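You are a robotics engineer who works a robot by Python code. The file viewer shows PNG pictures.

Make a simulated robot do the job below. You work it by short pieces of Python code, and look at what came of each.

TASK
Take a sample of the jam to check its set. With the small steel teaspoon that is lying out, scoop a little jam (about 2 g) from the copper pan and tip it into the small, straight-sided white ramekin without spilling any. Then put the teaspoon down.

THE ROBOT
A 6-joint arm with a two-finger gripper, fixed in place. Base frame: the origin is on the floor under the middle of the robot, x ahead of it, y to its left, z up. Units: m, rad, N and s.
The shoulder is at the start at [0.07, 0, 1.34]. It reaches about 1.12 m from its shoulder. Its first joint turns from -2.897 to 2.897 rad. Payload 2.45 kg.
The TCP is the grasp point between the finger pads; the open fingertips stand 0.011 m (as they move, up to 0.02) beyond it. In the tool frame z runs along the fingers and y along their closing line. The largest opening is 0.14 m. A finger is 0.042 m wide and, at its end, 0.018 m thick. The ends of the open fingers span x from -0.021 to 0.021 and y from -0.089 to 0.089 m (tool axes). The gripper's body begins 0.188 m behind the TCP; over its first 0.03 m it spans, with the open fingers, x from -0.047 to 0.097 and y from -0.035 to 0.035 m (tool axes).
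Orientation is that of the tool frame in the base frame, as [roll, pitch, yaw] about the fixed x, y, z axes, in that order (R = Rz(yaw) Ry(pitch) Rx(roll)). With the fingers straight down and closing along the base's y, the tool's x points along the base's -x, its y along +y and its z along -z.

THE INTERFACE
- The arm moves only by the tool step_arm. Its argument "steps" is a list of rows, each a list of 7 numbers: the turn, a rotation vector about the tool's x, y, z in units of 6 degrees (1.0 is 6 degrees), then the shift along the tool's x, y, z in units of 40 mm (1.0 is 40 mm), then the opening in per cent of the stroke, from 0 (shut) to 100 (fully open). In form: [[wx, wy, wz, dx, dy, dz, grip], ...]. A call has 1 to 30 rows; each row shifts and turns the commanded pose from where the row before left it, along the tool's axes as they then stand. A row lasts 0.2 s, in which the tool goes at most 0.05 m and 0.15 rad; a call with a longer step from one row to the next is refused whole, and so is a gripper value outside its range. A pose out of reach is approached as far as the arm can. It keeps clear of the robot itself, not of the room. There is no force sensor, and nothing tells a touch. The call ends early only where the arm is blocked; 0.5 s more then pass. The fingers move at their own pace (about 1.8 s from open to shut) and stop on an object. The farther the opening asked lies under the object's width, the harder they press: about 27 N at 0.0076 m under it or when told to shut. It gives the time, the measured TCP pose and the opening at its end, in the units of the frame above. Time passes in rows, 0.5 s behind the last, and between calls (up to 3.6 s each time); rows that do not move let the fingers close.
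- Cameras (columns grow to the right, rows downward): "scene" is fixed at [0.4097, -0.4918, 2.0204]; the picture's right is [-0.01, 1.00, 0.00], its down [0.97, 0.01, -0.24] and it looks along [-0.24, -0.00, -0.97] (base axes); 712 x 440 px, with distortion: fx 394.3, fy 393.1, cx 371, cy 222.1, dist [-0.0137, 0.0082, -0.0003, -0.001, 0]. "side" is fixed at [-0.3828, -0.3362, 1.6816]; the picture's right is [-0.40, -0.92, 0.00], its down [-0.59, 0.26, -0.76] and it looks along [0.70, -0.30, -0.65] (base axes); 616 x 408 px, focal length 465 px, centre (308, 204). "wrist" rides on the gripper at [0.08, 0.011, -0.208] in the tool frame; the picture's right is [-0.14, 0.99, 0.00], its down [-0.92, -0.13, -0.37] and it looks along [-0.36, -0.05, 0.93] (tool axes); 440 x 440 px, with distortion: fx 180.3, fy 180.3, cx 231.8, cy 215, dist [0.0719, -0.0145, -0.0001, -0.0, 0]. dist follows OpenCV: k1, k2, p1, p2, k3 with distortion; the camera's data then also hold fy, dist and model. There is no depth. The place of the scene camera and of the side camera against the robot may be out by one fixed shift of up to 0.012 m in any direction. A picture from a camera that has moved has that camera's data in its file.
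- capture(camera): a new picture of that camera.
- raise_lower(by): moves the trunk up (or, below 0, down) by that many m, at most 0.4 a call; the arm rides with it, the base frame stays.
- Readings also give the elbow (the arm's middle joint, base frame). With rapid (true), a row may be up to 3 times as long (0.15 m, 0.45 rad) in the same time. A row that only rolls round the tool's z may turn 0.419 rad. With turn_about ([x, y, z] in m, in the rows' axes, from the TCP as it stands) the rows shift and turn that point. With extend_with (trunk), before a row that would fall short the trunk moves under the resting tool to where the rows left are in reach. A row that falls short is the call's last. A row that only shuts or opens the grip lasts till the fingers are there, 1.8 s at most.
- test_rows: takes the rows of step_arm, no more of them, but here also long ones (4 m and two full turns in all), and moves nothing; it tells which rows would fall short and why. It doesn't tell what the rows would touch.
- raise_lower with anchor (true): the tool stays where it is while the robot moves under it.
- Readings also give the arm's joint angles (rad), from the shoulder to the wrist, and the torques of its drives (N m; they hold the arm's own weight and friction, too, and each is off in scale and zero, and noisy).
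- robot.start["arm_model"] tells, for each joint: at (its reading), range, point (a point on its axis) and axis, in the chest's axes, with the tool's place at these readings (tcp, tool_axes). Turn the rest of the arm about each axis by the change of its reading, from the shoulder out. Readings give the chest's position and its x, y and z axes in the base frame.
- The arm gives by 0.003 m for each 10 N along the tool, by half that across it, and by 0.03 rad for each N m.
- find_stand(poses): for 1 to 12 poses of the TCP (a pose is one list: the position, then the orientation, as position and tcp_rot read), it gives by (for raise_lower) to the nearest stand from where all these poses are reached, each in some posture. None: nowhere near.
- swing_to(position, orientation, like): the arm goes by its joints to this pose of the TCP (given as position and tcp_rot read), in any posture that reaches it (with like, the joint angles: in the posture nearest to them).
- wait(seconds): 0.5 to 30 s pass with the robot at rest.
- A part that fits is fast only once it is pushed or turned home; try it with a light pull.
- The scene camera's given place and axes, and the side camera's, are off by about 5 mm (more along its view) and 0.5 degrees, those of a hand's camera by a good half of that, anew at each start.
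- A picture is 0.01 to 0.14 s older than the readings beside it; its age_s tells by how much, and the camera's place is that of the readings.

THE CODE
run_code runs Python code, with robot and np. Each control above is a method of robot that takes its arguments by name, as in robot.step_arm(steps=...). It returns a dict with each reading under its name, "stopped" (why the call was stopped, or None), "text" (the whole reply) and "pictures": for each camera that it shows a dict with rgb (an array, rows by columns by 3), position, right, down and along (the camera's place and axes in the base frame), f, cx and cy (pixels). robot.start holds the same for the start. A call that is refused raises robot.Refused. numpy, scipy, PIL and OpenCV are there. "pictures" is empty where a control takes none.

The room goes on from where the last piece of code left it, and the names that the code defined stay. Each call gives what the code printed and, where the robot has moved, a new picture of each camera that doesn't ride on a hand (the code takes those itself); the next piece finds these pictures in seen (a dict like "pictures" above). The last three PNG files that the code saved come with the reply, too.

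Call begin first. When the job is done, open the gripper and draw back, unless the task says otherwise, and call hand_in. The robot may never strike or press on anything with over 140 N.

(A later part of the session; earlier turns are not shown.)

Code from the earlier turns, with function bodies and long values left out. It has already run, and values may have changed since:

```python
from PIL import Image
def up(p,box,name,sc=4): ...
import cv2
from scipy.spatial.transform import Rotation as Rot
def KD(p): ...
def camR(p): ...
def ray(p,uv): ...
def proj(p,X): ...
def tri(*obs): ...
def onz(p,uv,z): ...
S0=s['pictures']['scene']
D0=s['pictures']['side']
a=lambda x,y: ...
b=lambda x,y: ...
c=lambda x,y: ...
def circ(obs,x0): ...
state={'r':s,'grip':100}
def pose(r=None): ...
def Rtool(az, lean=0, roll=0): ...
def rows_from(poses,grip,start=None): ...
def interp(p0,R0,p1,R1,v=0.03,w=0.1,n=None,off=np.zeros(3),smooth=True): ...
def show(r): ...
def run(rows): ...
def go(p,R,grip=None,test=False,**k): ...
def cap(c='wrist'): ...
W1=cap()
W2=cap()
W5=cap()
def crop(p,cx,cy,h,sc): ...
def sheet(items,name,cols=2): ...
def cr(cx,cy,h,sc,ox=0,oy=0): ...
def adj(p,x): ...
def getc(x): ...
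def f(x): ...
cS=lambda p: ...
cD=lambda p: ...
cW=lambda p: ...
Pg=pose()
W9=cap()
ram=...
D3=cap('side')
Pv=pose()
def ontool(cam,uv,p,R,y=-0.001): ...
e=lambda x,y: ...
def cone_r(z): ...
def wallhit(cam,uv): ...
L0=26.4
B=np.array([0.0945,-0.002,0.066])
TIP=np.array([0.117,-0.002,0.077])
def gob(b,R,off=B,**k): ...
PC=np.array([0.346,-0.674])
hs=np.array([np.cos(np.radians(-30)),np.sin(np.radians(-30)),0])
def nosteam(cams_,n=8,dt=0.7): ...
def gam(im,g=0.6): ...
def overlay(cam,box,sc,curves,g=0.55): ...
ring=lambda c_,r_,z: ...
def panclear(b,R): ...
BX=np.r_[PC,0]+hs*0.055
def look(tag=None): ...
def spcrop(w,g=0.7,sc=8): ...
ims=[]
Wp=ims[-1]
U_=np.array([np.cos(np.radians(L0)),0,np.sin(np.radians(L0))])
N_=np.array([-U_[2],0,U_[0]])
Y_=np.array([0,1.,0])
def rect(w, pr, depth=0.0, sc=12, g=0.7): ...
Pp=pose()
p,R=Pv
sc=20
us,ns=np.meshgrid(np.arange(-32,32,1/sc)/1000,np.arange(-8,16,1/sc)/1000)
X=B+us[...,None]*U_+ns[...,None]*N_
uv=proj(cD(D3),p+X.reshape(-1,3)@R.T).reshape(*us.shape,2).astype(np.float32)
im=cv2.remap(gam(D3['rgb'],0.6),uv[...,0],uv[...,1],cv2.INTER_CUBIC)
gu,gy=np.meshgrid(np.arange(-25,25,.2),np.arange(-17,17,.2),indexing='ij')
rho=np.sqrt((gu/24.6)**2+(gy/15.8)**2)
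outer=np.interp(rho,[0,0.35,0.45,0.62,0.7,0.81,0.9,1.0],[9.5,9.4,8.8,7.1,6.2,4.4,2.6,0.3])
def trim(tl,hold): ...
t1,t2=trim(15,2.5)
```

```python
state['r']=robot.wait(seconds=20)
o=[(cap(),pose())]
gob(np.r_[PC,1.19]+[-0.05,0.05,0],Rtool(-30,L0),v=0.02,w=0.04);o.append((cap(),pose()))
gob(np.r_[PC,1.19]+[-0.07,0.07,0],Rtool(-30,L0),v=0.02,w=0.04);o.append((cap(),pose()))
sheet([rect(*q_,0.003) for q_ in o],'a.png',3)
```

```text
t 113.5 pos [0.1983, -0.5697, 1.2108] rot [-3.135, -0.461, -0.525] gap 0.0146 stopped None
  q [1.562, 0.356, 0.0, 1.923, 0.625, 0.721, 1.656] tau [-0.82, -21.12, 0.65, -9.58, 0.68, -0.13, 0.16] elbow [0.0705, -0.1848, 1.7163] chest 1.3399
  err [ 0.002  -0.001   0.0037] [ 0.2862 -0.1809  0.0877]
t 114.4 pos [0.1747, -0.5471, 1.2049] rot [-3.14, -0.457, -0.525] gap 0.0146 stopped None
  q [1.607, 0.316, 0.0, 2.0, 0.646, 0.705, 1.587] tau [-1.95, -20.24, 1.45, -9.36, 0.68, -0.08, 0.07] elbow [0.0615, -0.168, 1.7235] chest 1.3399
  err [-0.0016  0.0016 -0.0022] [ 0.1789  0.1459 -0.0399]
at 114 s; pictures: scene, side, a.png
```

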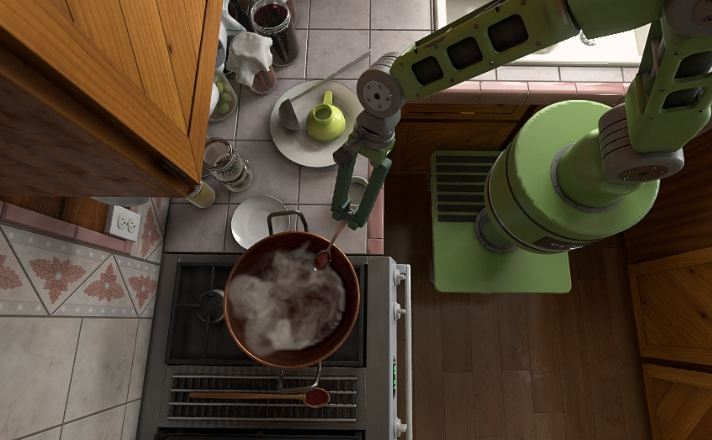

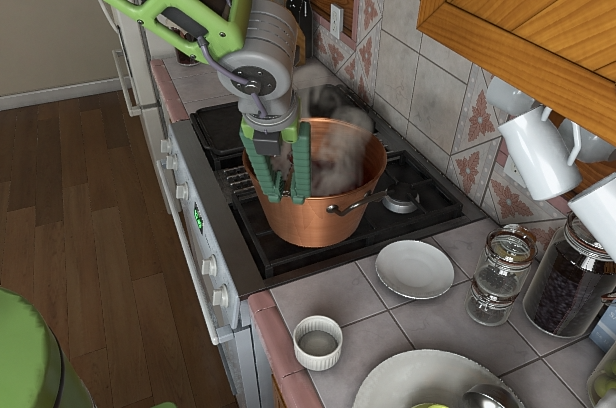

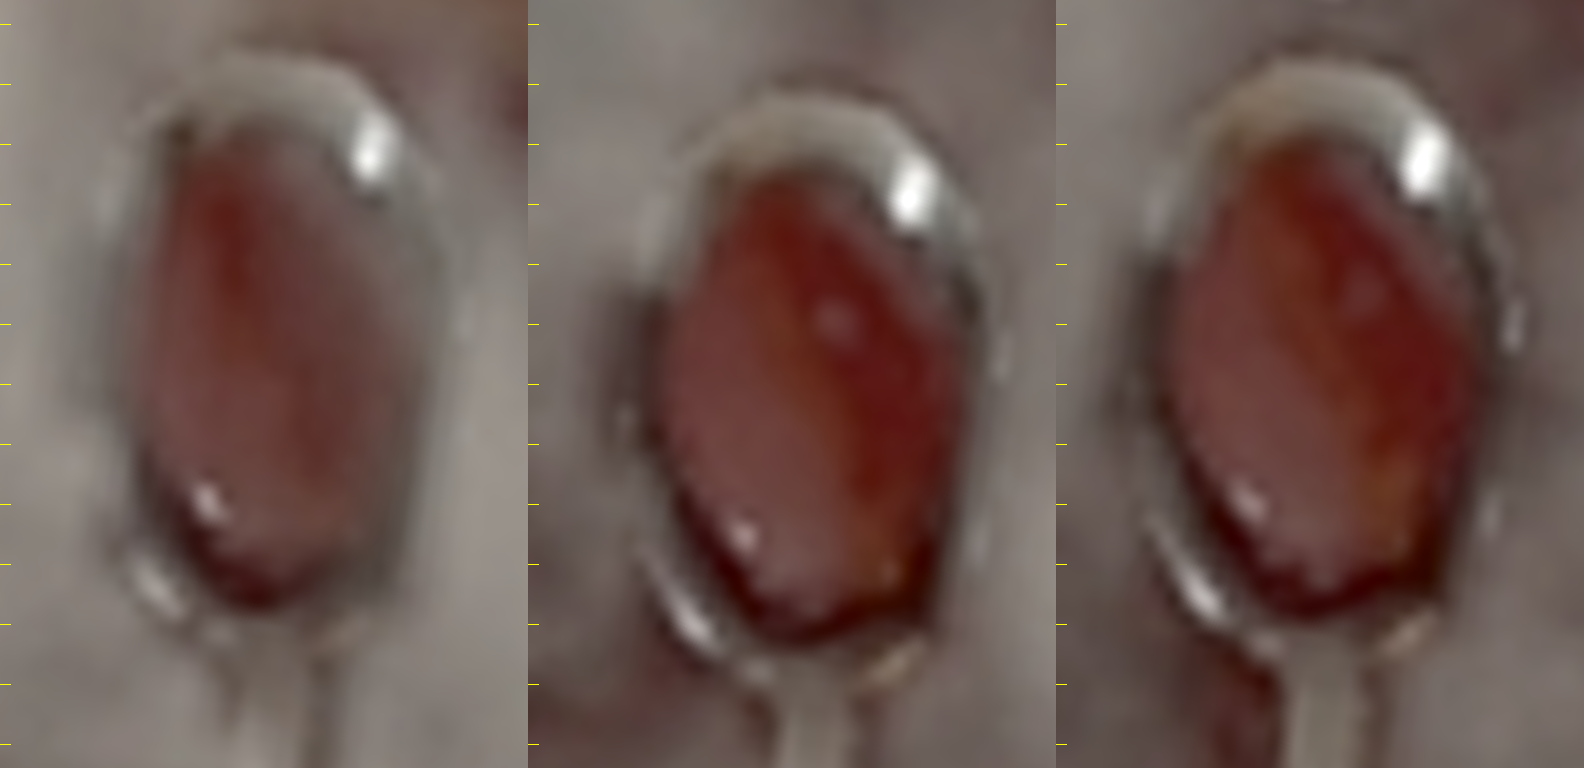

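```python
def rect2(w,depth=0.003,sc=8,g=0.7):
    d=dict(Wp);d['rgb']=w['rgb'];return rect(d,Pp,depth,sc,g)
Wb=o[-1][0]
BT=np.r_[PC,1.165]+[-0.055,0.05,0]
gob(BT,Rtool(-30,L0),v=0.02)
seq=[cap()]
gob(BT,Rtool(-30,L0-20),n=7);seq.append(cap())
for i in range(3):
    state['r']=robot.step_arm(steps=[[0]*7]*2);seq.append(cap());print(state['r']['clock'])
gob(BT,Rtool(-30,L0),n=6);seq.append(cap())
state['r']=robot.wait(seconds=3);seq.append(cap())
sheet([rect2(w) for w in [Wp]+seq],'a.png',4)
```

```text
t 115.5 pos [0.1929, -0.5687, 1.1818] rot [3.135, -0.468, -0.528] gap 0.0146 stopped None
  q [1.573, 0.386, 0.0, 1.967, 0.689, 0.653, 1.571] tau [-1.76, -21.35, 1.08, -9.1, 0.76, -0.12, 0.06] elbow [0.0679, -0.1955, 1.7094] chest 1.3399
  err [ 0.0016  0.     -0.0003] [-0.5001 -0.1889 -0.4213]
t 117.4 pos [0.2016, -0.5754, 1.2214] rot [3.138, -0.109, -0.523] gap 0.0146 stopped None
  q [1.389, 0.443, 0.0, 1.658, 0.098, 0.969, 2.225] tau [-2.18, -23.99, 1.11, -11.15, 0.31, -0.2, 0.12] elbow [0.1083, -0.2128, 1.6951] chest 1.3399
  err [-0.0007 -0.0003  0.0013] [-0.0999  0.2363  0.0116]
118.6
119.9
121.1
t 123.6 pos [0.1912, -0.5698, 1.1805] rot [3.141, -0.456, -0.524] gap 0.0146 stopped None
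  q [1.574, 0.396, 0.0, 1.948, 0.661, 0.67, 1.592] tau [-0.72, -21.21, 0.98, -9.76, 0.65, -0.01, 0.12] elbow [0.0679, -0.2003, 1.7068] chest 1.3399
  err [-0.0001 -0.0011 -0.0016] [ 0.1102  0.2517 -0.038 ]
at 127 s; pictures: scene, side, a.png
```

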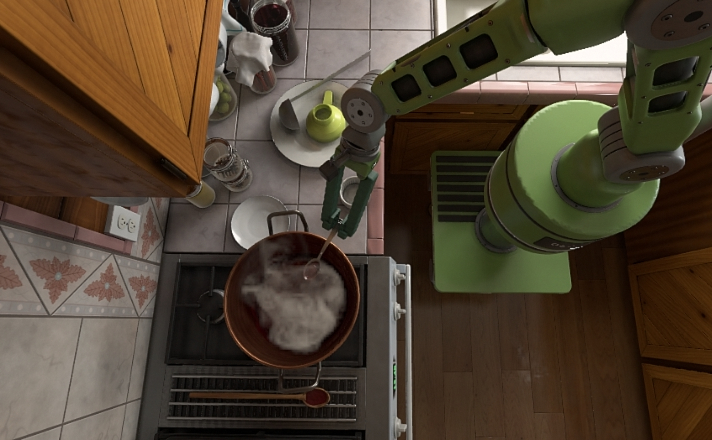

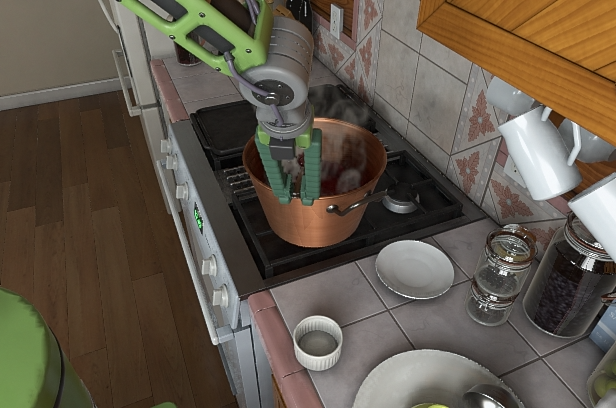

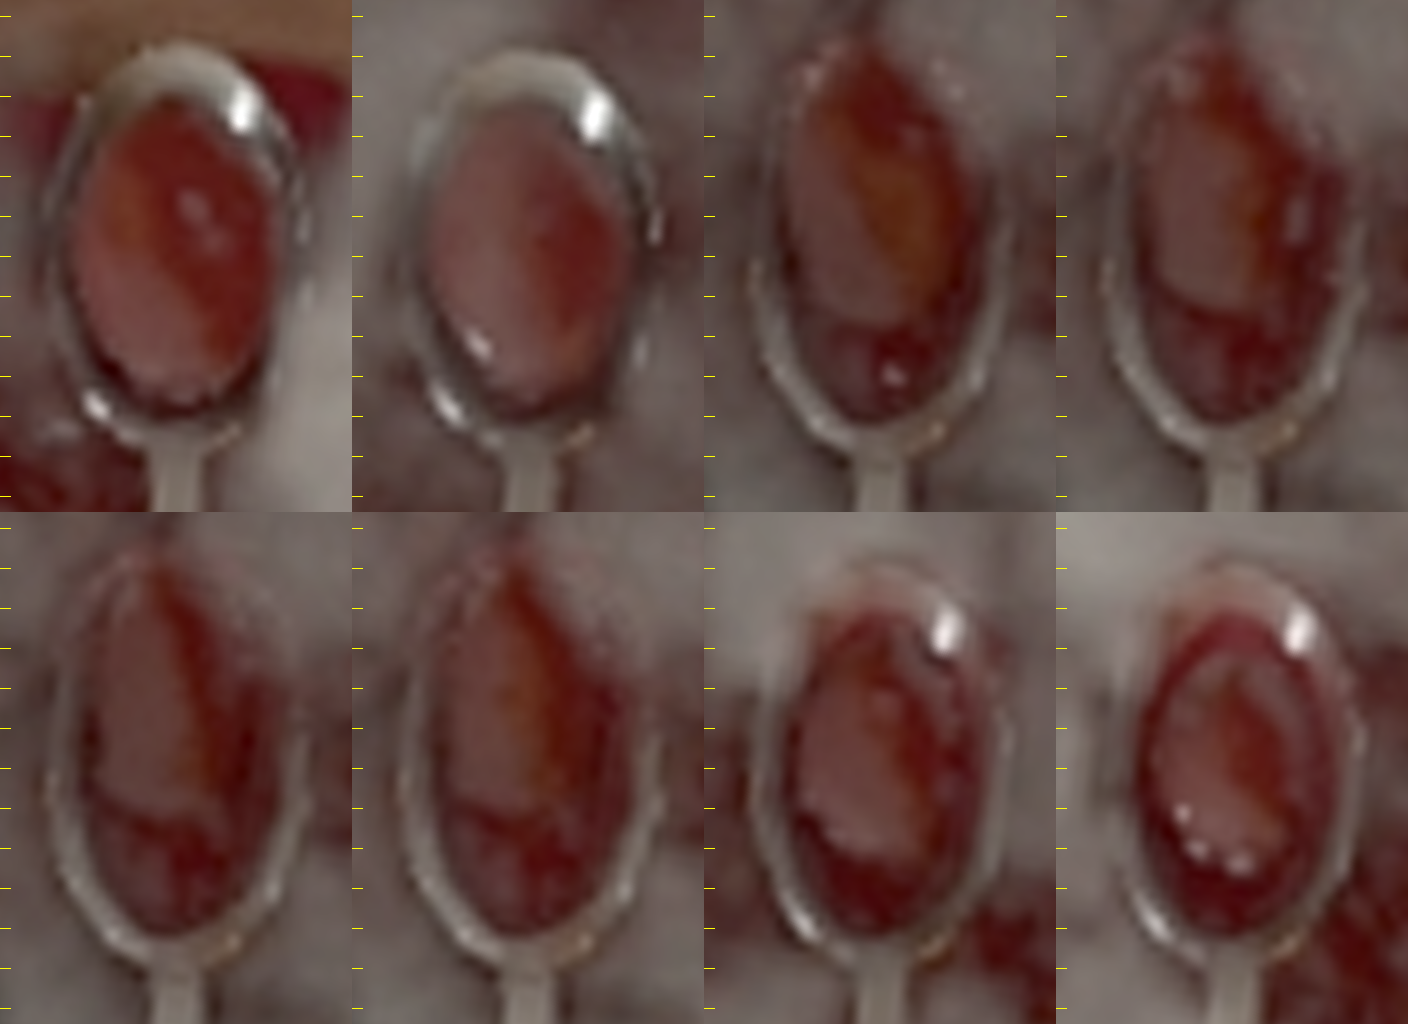

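```python
state['r']=robot.wait(seconds=3);Wlow=cap()
gob(BX+[0,0,1.14],Rtool(-30,L0-5),v=0.025)
gob(BX+[0,0,1.03],Rtool(-30,L0-22),v=0.02,w=0.05)
gob(BX+[0,0,0.996]+hs*0.003,Rtool(-30,L0-20),v=0.008,w=0.04);look()
gob(BX+[0,0,1.012]+hs*0.003,Rtool(-30,L0-13.5),v=0.005,w=0.04);look()
gob(BX+[0,0,1.04]+hs*0.003,Rtool(-30,L0-13.5),v=0.008,w=0.04);look()
state['r']=robot.wait(seconds=1)
gob(BX+[0,0,1.08],Rtool(-30,L0),v=0.012,w=0.04)
gob(BX+[0,0,1.14],Rtool(-30,L0),v=0.015,w=0.04)
gob(BT+[0,0,0.015],Rtool(-30,L0),v=0.015,w=0.04)
seq=[cap()]
for i in range(2):
    state['r']=robot.wait(seconds=11);seq.append(cap())
sheet([rect2(w) for w in [Wp,Wb,Wlow]+seq],'a.png',3)
```

```text
t 132.3 pos [0.2957, -0.6477, 1.1657] rot [3.14, -0.38, -0.528] gap 0.0146 stopped None
  q [1.363, 0.6, 0.0, 1.607, 0.428, 0.717, 2.012] tau [-0.48, -27.31, 1.43, -10.03, 0.65, -0.42, 0.05] elbow [0.1281, -0.2599, 1.6599] chest 1.3399
  err [ 0.0001 -0.0005 -0.0013] [-0.2603 -0.2795 -0.2857]
t 134.8 pos [0.3065, -0.6531, 1.0903] rot [3.139, -0.069, -0.518] gap 0.0146 stopped None
  q [1.244, 0.836, 0.0, 1.326, 0.056, 0.927, 2.384] tau [-0.68, -31.4, 1.05, -10.47, 0.14, -0.13, 0.02] elbow [0.1805, -0.3171, 1.5895] chest 1.3399
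  err [-0.0001  0.0005  0.0017] [0.0937 0.4611 0.31  ]
t 136.9 pos [0.3055, -0.652, 1.0505] rot [-3.138, -0.114, -0.52] gap 0.0146 stopped None
  q [1.262, 0.869, 0.0, 1.381, 0.108, 0.813, 2.33] tau [-1.02, -31.17, 1.29, -9.74, 0.47, -0.19, 0.05] elbow [0.177, -0.3268, 1.5761] chest 1.3399
  err [-0.002   0.0021 -0.0006] [ 0.1117 -0.2161  0.2294]
  bowl [ 0.3946 -0.7004  0.9957] tip [ 0.4151 -0.7121  0.9873]
t 138.7 pos [0.3044, -0.6524, 1.055] rot [-3.139, -0.222, -0.528] gap 0.0146 stopped None
  q [1.297, 0.815, 0.0, 1.494, 0.246, 0.689, 2.192] tau [-0.78, -30.47, 1.05, -8.73, 0.49, -0.42, 0.03] elbow [0.157, -0.3199, 1.5983] chest 1.3399
  err [ 0.0017 -0.0011 -0.0002] [ 0.2158  0.0833 -0.2192]
  bowl [ 0.3977 -0.7043  1.0114] tip [ 0.4187 -0.7165  1.0057]
t 141.0 pos [0.303, -0.6512, 1.0821] rot [3.139, -0.225, -0.521] gap 0.0146 stopped None
  q [1.299, 0.77, 0.0, 1.501, 0.236, 0.721, 2.197] tau [-0.13, -29.55, 1.09, -10.16, 0.54, -0.27, 0.07] elbow [0.1549, -0.306, 1.6096] chest 1.3399
  err [ 0.0003  0.0001 -0.0011] [-0.1213  0.0796  0.1157]
  bowl [ 0.3966 -0.7028  1.0388] tip [ 0.4177 -0.715   1.0331]
t 145.3 pos [0.2929, -0.645, 1.0975] rot [-3.139, -0.458, -0.524] gap 0.0146 stopped None
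  q [1.398, 0.677, 0.0, 1.716, 0.702, 0.555, 1.7] tau [-0.97, -27.92, 1.62, -8.76, 0.57, -0.15, 0.16] elbow [0.1204, -0.2873, 1.638] chest 1.3399
  err [-0.001   0.0012  0.0004] [0.1946 0.0707 0.0429]
t 147.2 pos [0.2956, -0.6472, 1.16] rot [3.14, -0.467, -0.524] gap 0.0146 stopped None
  q [1.396, 0.592, 0.0, 1.682, 0.611, 0.644, 1.815] tau [-0.63, -26.88, 0.96, -10.2, 0.47, -0.24, 0.2] elbow [0.1163, -0.2612, 1.6628] chest 1.3399
  err [ 0.0017 -0.001   0.0029] [-0.2493 -0.2684 -0.0638]
t 150.2 pos [0.1909, -0.5679, 1.1967] rot [3.14, -0.459, -0.525] gap 0.0146 stopped None
  q [1.576, 0.37, 0.0, 1.944, 0.646, 0.693, 1.614] tau [-1.11, -21.42, 1.4, -10.07, 0.6, -0.06, 0.05] elbow [0.0687, -0.1866, 1.7161] chest 1.3399
  err [-0.0004  0.0008 -0.0004] [-0.0201  0.1286 -0.1208]
at 172 s; pictures: scene, side, a.png
```

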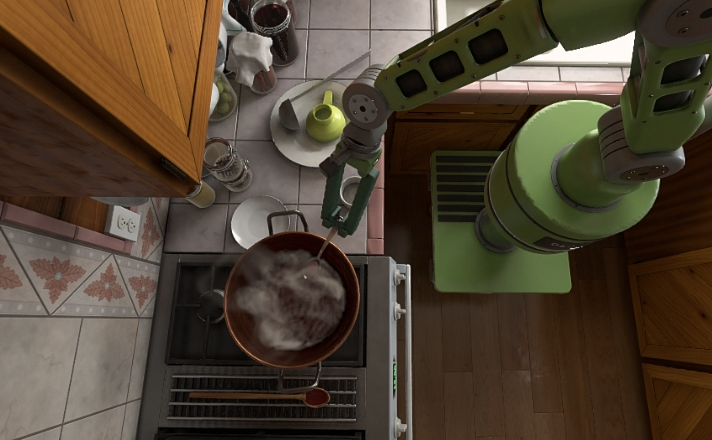

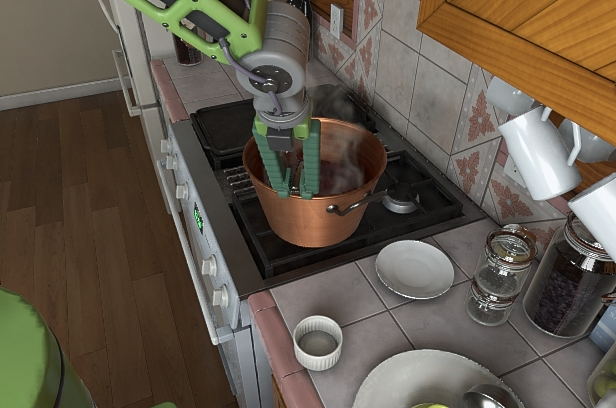

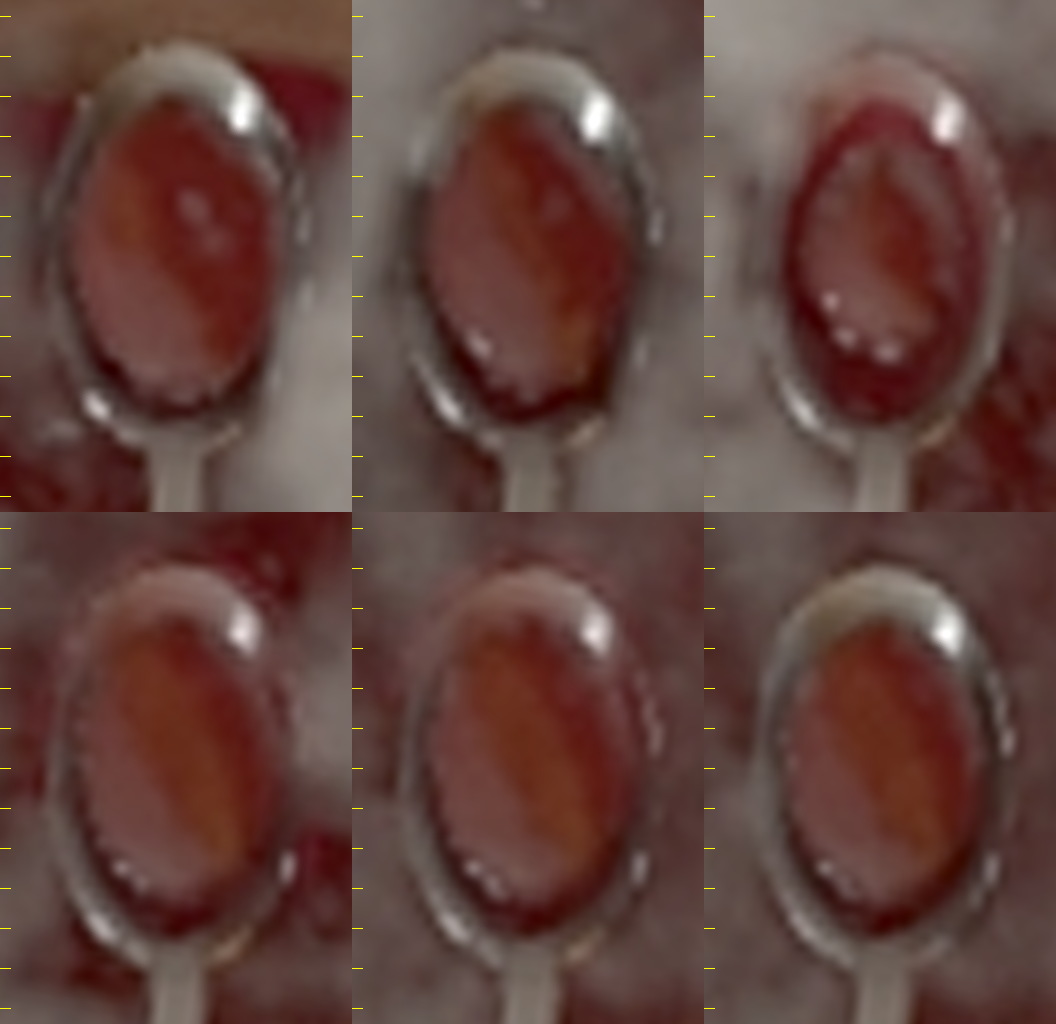

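```python
Wfull=seq[-1]
print('funnel top',tri((cS(S0),(806/2.5-.5,281/2.5-.5)),(cW(W2),c(668,537))))
RC=ram[0][:2].copy();AZ=15;hr=np.array([np.cos(np.radians(AZ)),np.sin(np.radians(AZ)),0])
gob(np.array([0.12,-0.555,1.18]),Rtool(-10,L0),v=0.018,w=0.04)
gob(np.r_[RC,1.06]-hr*0.018,Rtool(AZ,L0-3),v=0.015,w=0.04)
Wr=look();Pr=pose()
up(Wr,None,'a.png',2)
sheet([crop(cap('scene'),350,190,40,8),crop(cap('side'),320,320,50,6).resize((640,640))],'b.png')
```

```text
funnel top (array([-0.1927, -0.6481,  0.9755]), [array([0.1, 0. ]), array([ 0.1, -0. ])])
t 175.7 pos [0.0061, -0.5367, 1.1956] rot [3.139, -0.458, -0.174] gap 0.0146 stopped None
  q [1.948, 0.475, 0.0, 1.77, 0.52, 1.058, 1.073] tau [-1.72, -22.98, 1.22, -10.08, 0.83, 0.15, 0.22] elbow [-0.0138, -0.2083, 1.6916] chest 1.3399
  err [-0.0013  0.0005 -0.0015] [-0.1036  0.1792 -0.0353]
t 179.5 pos [-0.0797, -0.582, 1.0838] rot [-3.14, -0.415, 0.256] gap 0.0146 stopped None
  q [1.99, 0.873, 0.0, 1.346, 0.34, 1.215, 0.728] tau [-1.25, -30.47, 1.25, -9.28, 0.63, 0.31, 0.12] elbow [-0.0707, -0.3148, 1.578] chest 1.3399
  err [0.0015 0.0022 0.0008] [ 0.1776 -0.3437 -0.2958]
  bowl [ 0.0292 -0.5513  1.0615] tip [ 0.0534 -0.545   1.0605]
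at 180 s; pictures: scene, side, a.png, b.png
```

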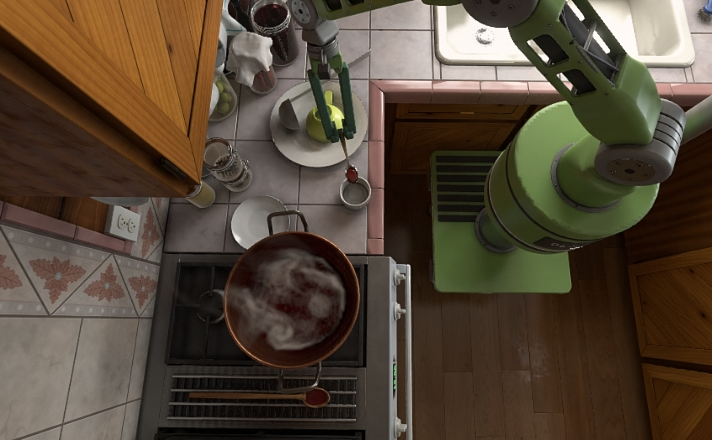

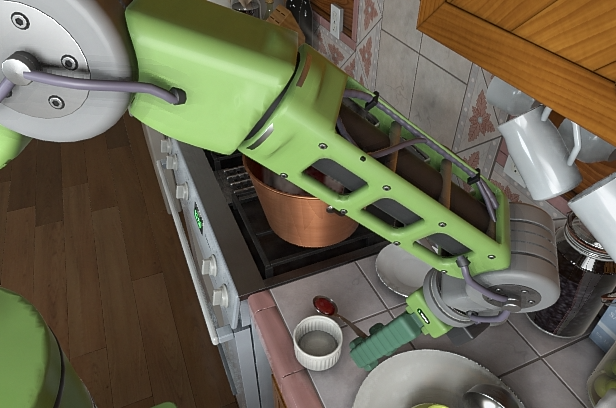

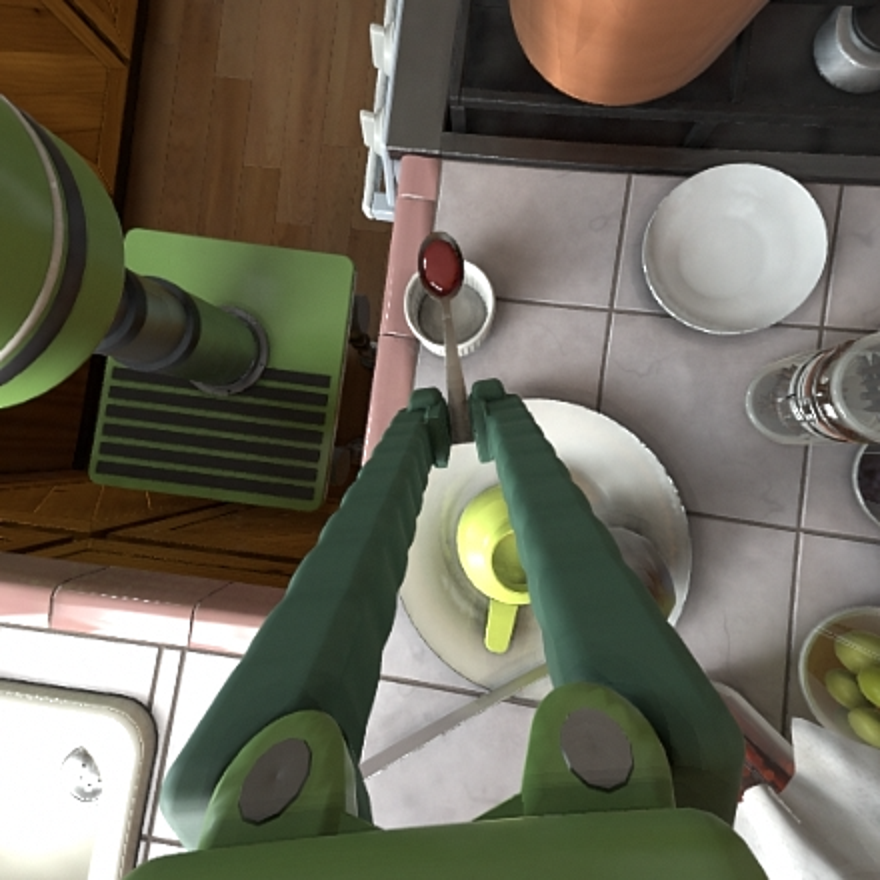

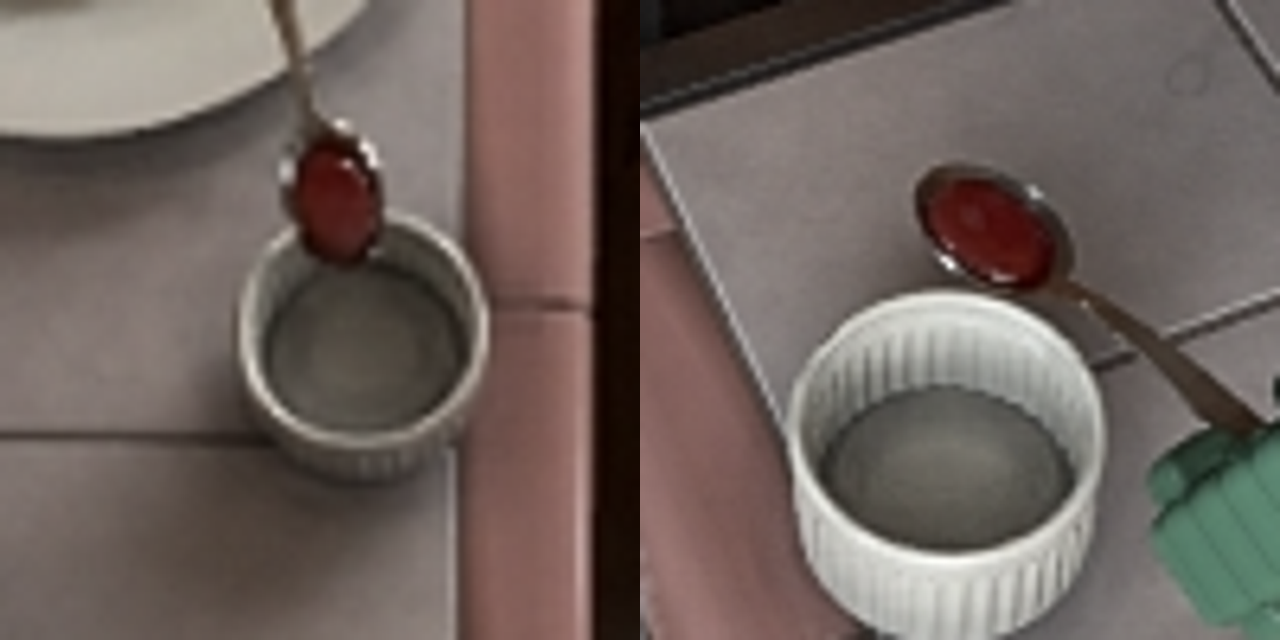

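```python
ram2=circ([(cW(Wr),[c(*q_) for q_ in [(403,308),(495,308),(452,356),(478,271),(415,342),(484,341)]]),(cD(D0),[b(*q_) for q_ in [(222,830),(308,754),(394,826),(308,899)]]),(cW(W1),[c(*q_) for q_ in [(469,440),(502,407),(535,440),(503,473)]]),(cW(W5),[c(*q_) for q_ in [(145,598),(205,526),(200,653),(268,575)]])],[0.045,-0.548,.96,0.044]);print(ram2)
print(onz(cW(Wr),c(449,308.5),0.96))
RC=ram2[0][:2]
gob(np.r_[RC,0.982]+hr*0.010,Rtool(AZ,L0-9),off=TIP,v=0.012,w=0.04)
Wr2=look()
def views(name='a.png'):
    w=cap();sheet([crop(w,222,140,45,7).resize((600,600)),crop(cap('scene'),352,187,30,10),crop(cap('side'),322,335,50,6)],name,3);return w
views()
p,R=pose()
R1=Rtool(AZ,L0-70);tp=np.r_[RC,0.952]+hr*0.004
print(robot.test_rows(steps=rows_from(interp(p,R,tp-R1@TIP,R1,off=TIP,n=20),0))['text'])
print('cam',tp-R1@TIP+R1@[0.08,0.011,-0.208],'wrist',tp-R1@TIP-0.32*R1[:,2])
```

```text
(array([ 0.042 , -0.5477,  0.9585,  0.0453]), np.float64(0.00763844267244812))
[ 0.0368 -0.5466  0.96  ]
t 181.8 pos [-0.0777, -0.5834, 1.0214] rot [-3.141, -0.304, 0.268] gap 0.0146 stopped None
  q [1.946, 0.904, 0.0, 1.438, 0.288, 1.005, 0.749] tau [-1.53, -31.72, 1.17, -9.03, 0.62, 0.35, 0.07] elbow [-0.0584, -0.3271, 1.568] chest 1.3399
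  err [ 0.0002 -0.0015  0.0009] [ 0.036  -0.0088  0.3654]
  bowl [ 0.0278 -0.5523  0.9867] tip [ 0.0516 -0.5458  0.983 ]
every row is in reach
cam [ 0.2132 -0.5153  1.1839] wrist [ 0.229  -0.4997  1.3202]
at 182 s; pictures: scene, side, a.png
```

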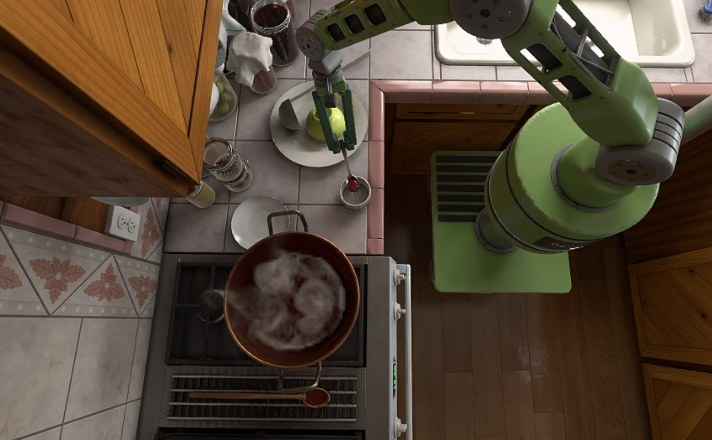

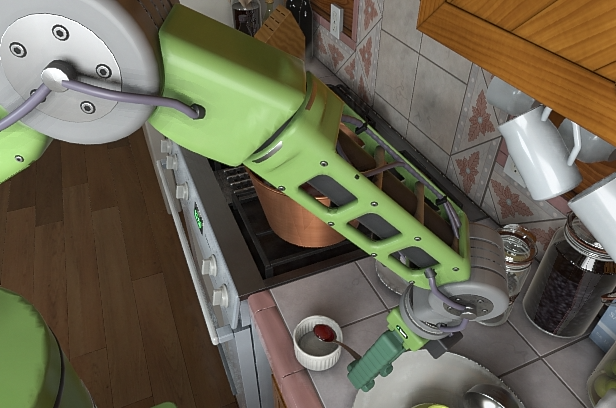

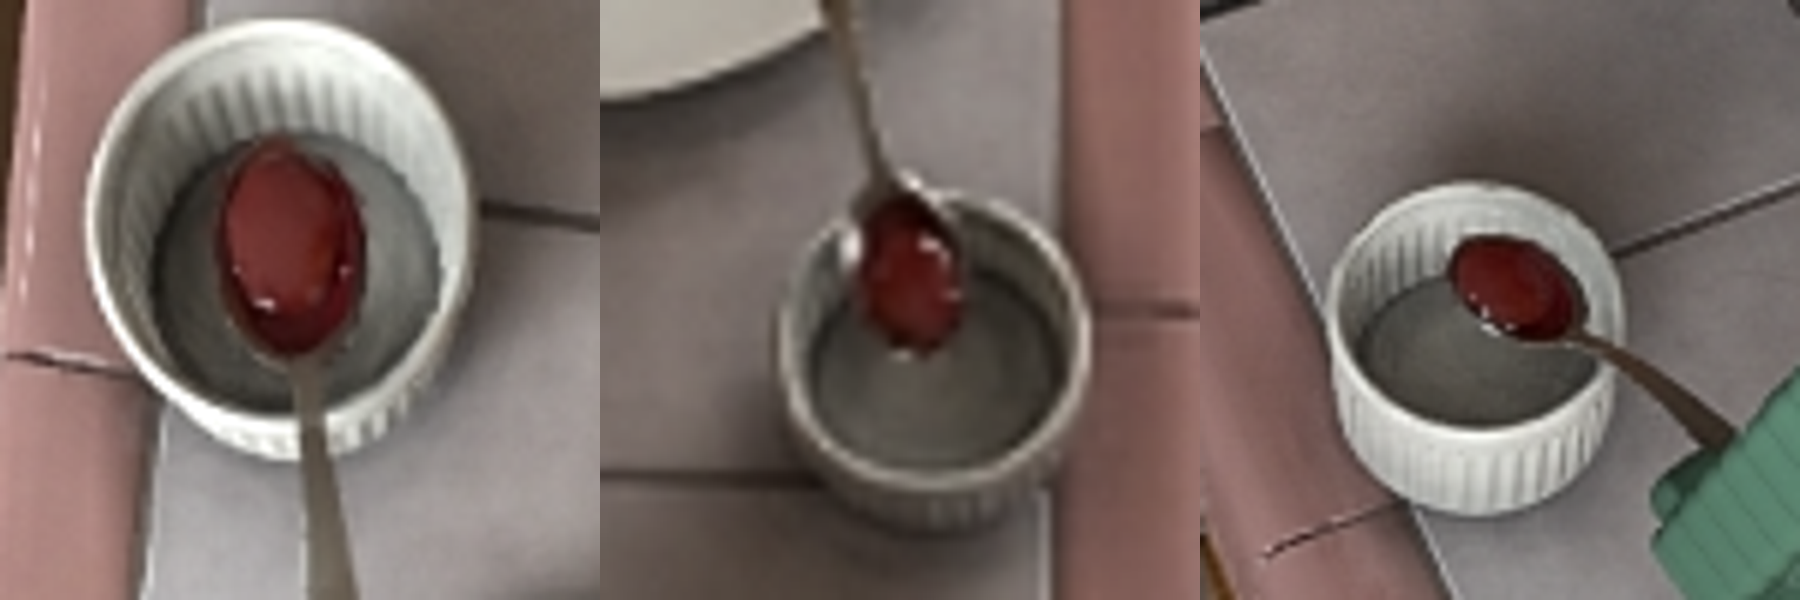

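```python
gob(np.r_[RC,0.958]+hr*0.006,Rtool(AZ,L0-35),off=TIP,v=0.02,w=0.05);look();views('a.png')
gob(np.r_[RC,0.950]+hr*0.003,Rtool(AZ,L0-60),off=TIP,v=0.02,w=0.06);look();views('b.png')
state['r']=robot.wait(seconds=6);views('c.png')
```

```text
t 185.4 pos [-0.0535, -0.5764, 1.0513] rot [3.141, 0.153, 0.262] gap 0.0146 stopped None
  q [1.705, 0.682, 0.0, 1.766, -0.234, 0.648, 1.358] tau [-1.04, -26.98, 0.53, -8.73, 0.18, -0.04, -0.06] elbow [0.032, -0.2896, 1.6368] chest 1.3399
  err [-0.0012 -0.0014 -0.0003] [-0.0755  0.1519  0.0166]
  bowl [ 0.0265 -0.5529  0.9717] tip [ 0.0463 -0.5476  0.9574]
t 189.8 pos [-0.0072, -0.5638, 1.0773] rot [-3.14, 0.584, 0.265] gap 0.0146 stopped None
  q [1.393, 0.653, 0.0, 1.918, -0.929, 0.757, 2.238] tau [-1.38, -26.23, 0.77, -7.63, -0.15, 0.54, 0.05] elbow [0.1181, -0.285, 1.6473] chest 1.3399
  err [ 0.0003 -0.0008 -0.0016] [ 0.1097 -0.1147  0.133 ]
  bowl [ 0.0332 -0.5507  0.9701] tip [ 0.0455 -0.5473  0.9486]
at 197 s; pictures: scene, side, a.png, b.png, c.png
```

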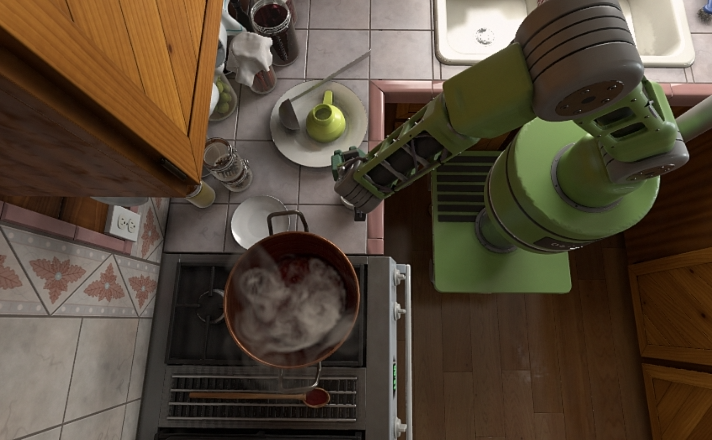

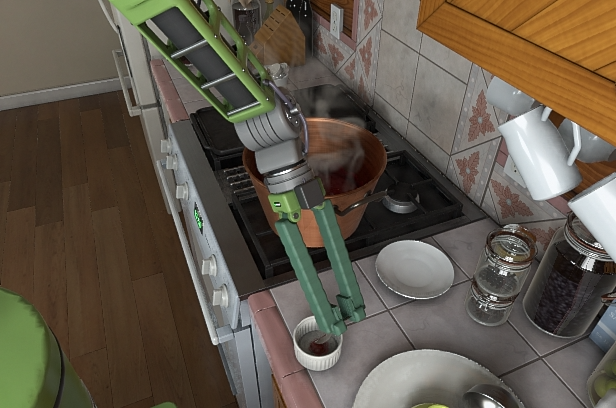

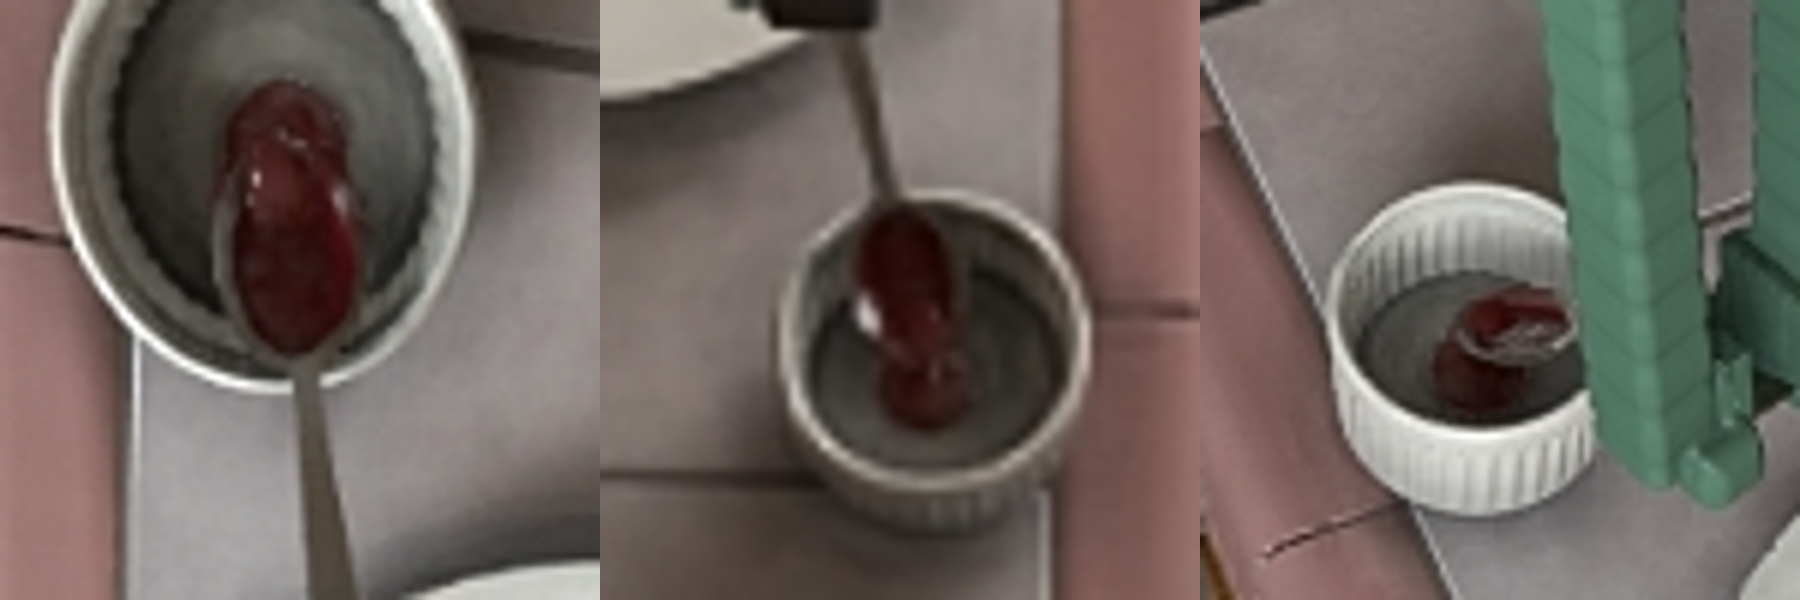

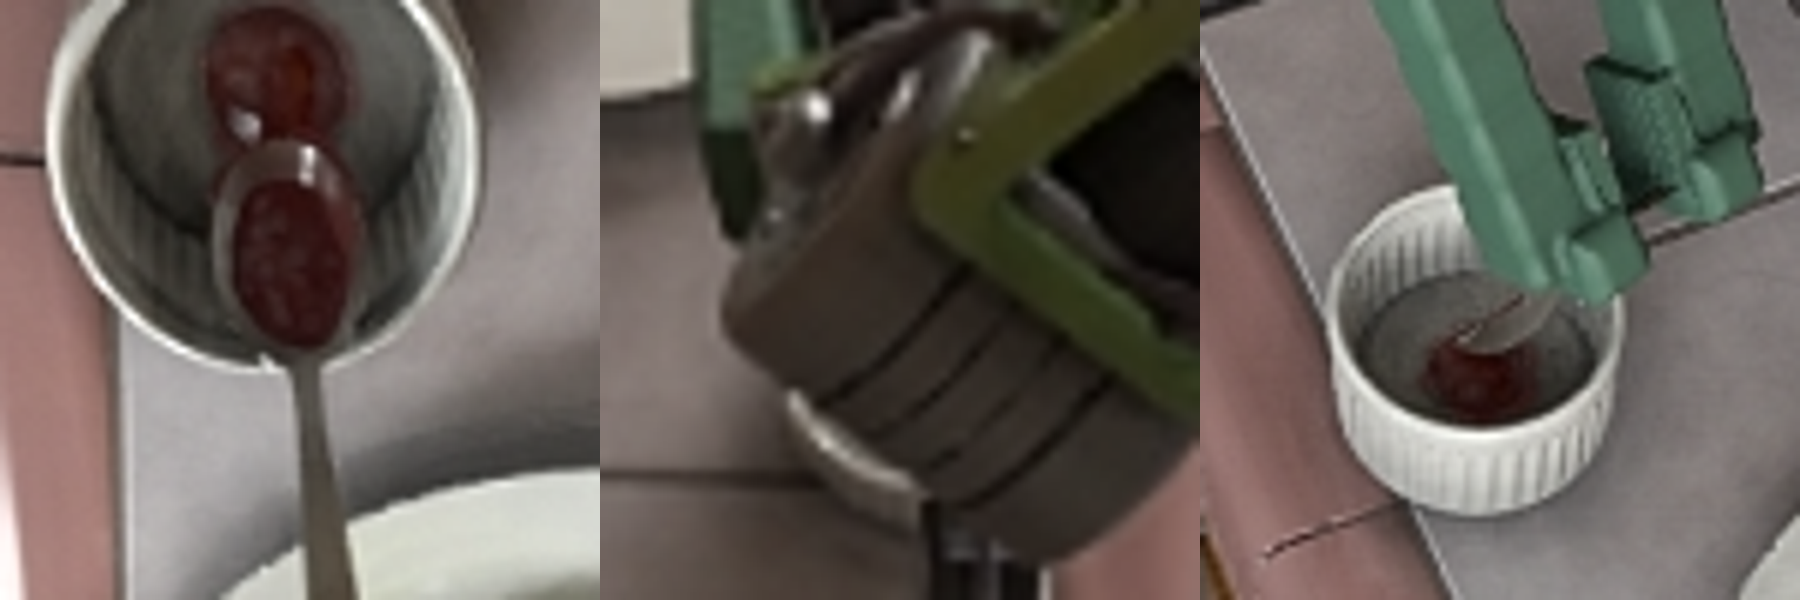

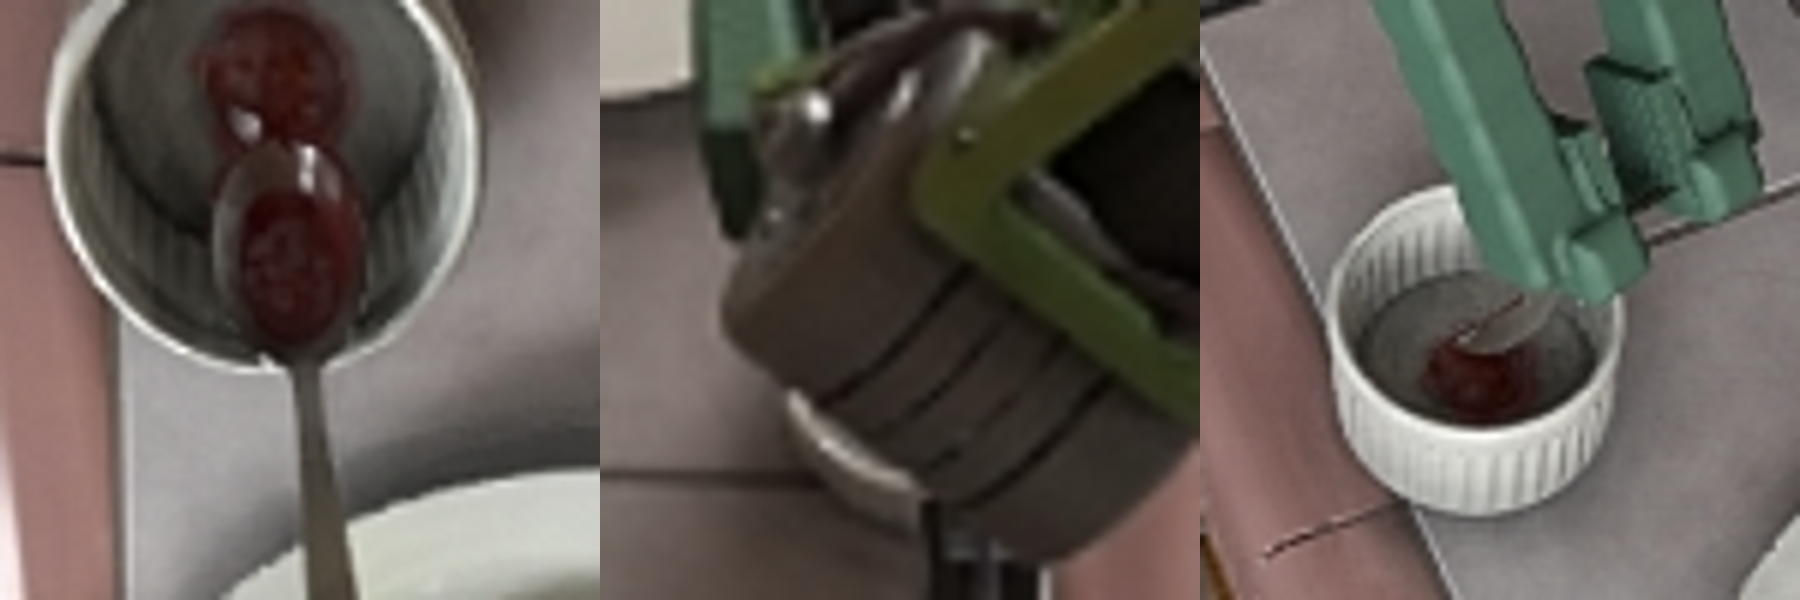

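```python
state['r']=robot.wait(seconds=22);Wd=views('a.png');Pd=pose()
gob(np.r_[RC,0.975]+hr*0.008,Rtool(AZ,L0-25),off=TIP,v=0.02,w=0.07)
gob(np.r_[RC,1.04]+hr*0.015,Rtool(AZ,L0),off=TIP,v=0.02,w=0.07)
state['r']=robot.wait(seconds=3)
We=views('b.png')
```

```text
t 222.1 pos [-0.0646, -0.5781, 1.0495] rot [3.136, -0.013, 0.261] gap 0.0146 stopped None
  q [1.806, 0.721, 0.0, 1.679, 0.023, 0.745, 1.058] tau [-0.75, -27.74, 1.13, -8.29, 0.35, -0.01, -0.06] elbow [-0.0027, -0.2984, 1.6252] chest 1.3399
  err [-0.0001  0.0002  0.0004] [-0.4788  0.5501 -0.0518]
t 224.6 pos [-0.0762, -0.5804, 1.0586] rot [-3.141, -0.463, 0.26] gap 0.0146 stopped None
  q [2.002, 0.929, 0.0, 1.326, 0.372, 1.22, 0.689] tau [-1.83, -31.53, 1.4, -9.2, 0.68, 0.36, 0.13] elbow [-0.0795, -0.323, 1.5568] chest 1.3399
  err [0.001  0.0013 0.0017] [ 0.0624 -0.1158 -0.088 ]
at 228 s; pictures: scene, side, a.png, b.png
```

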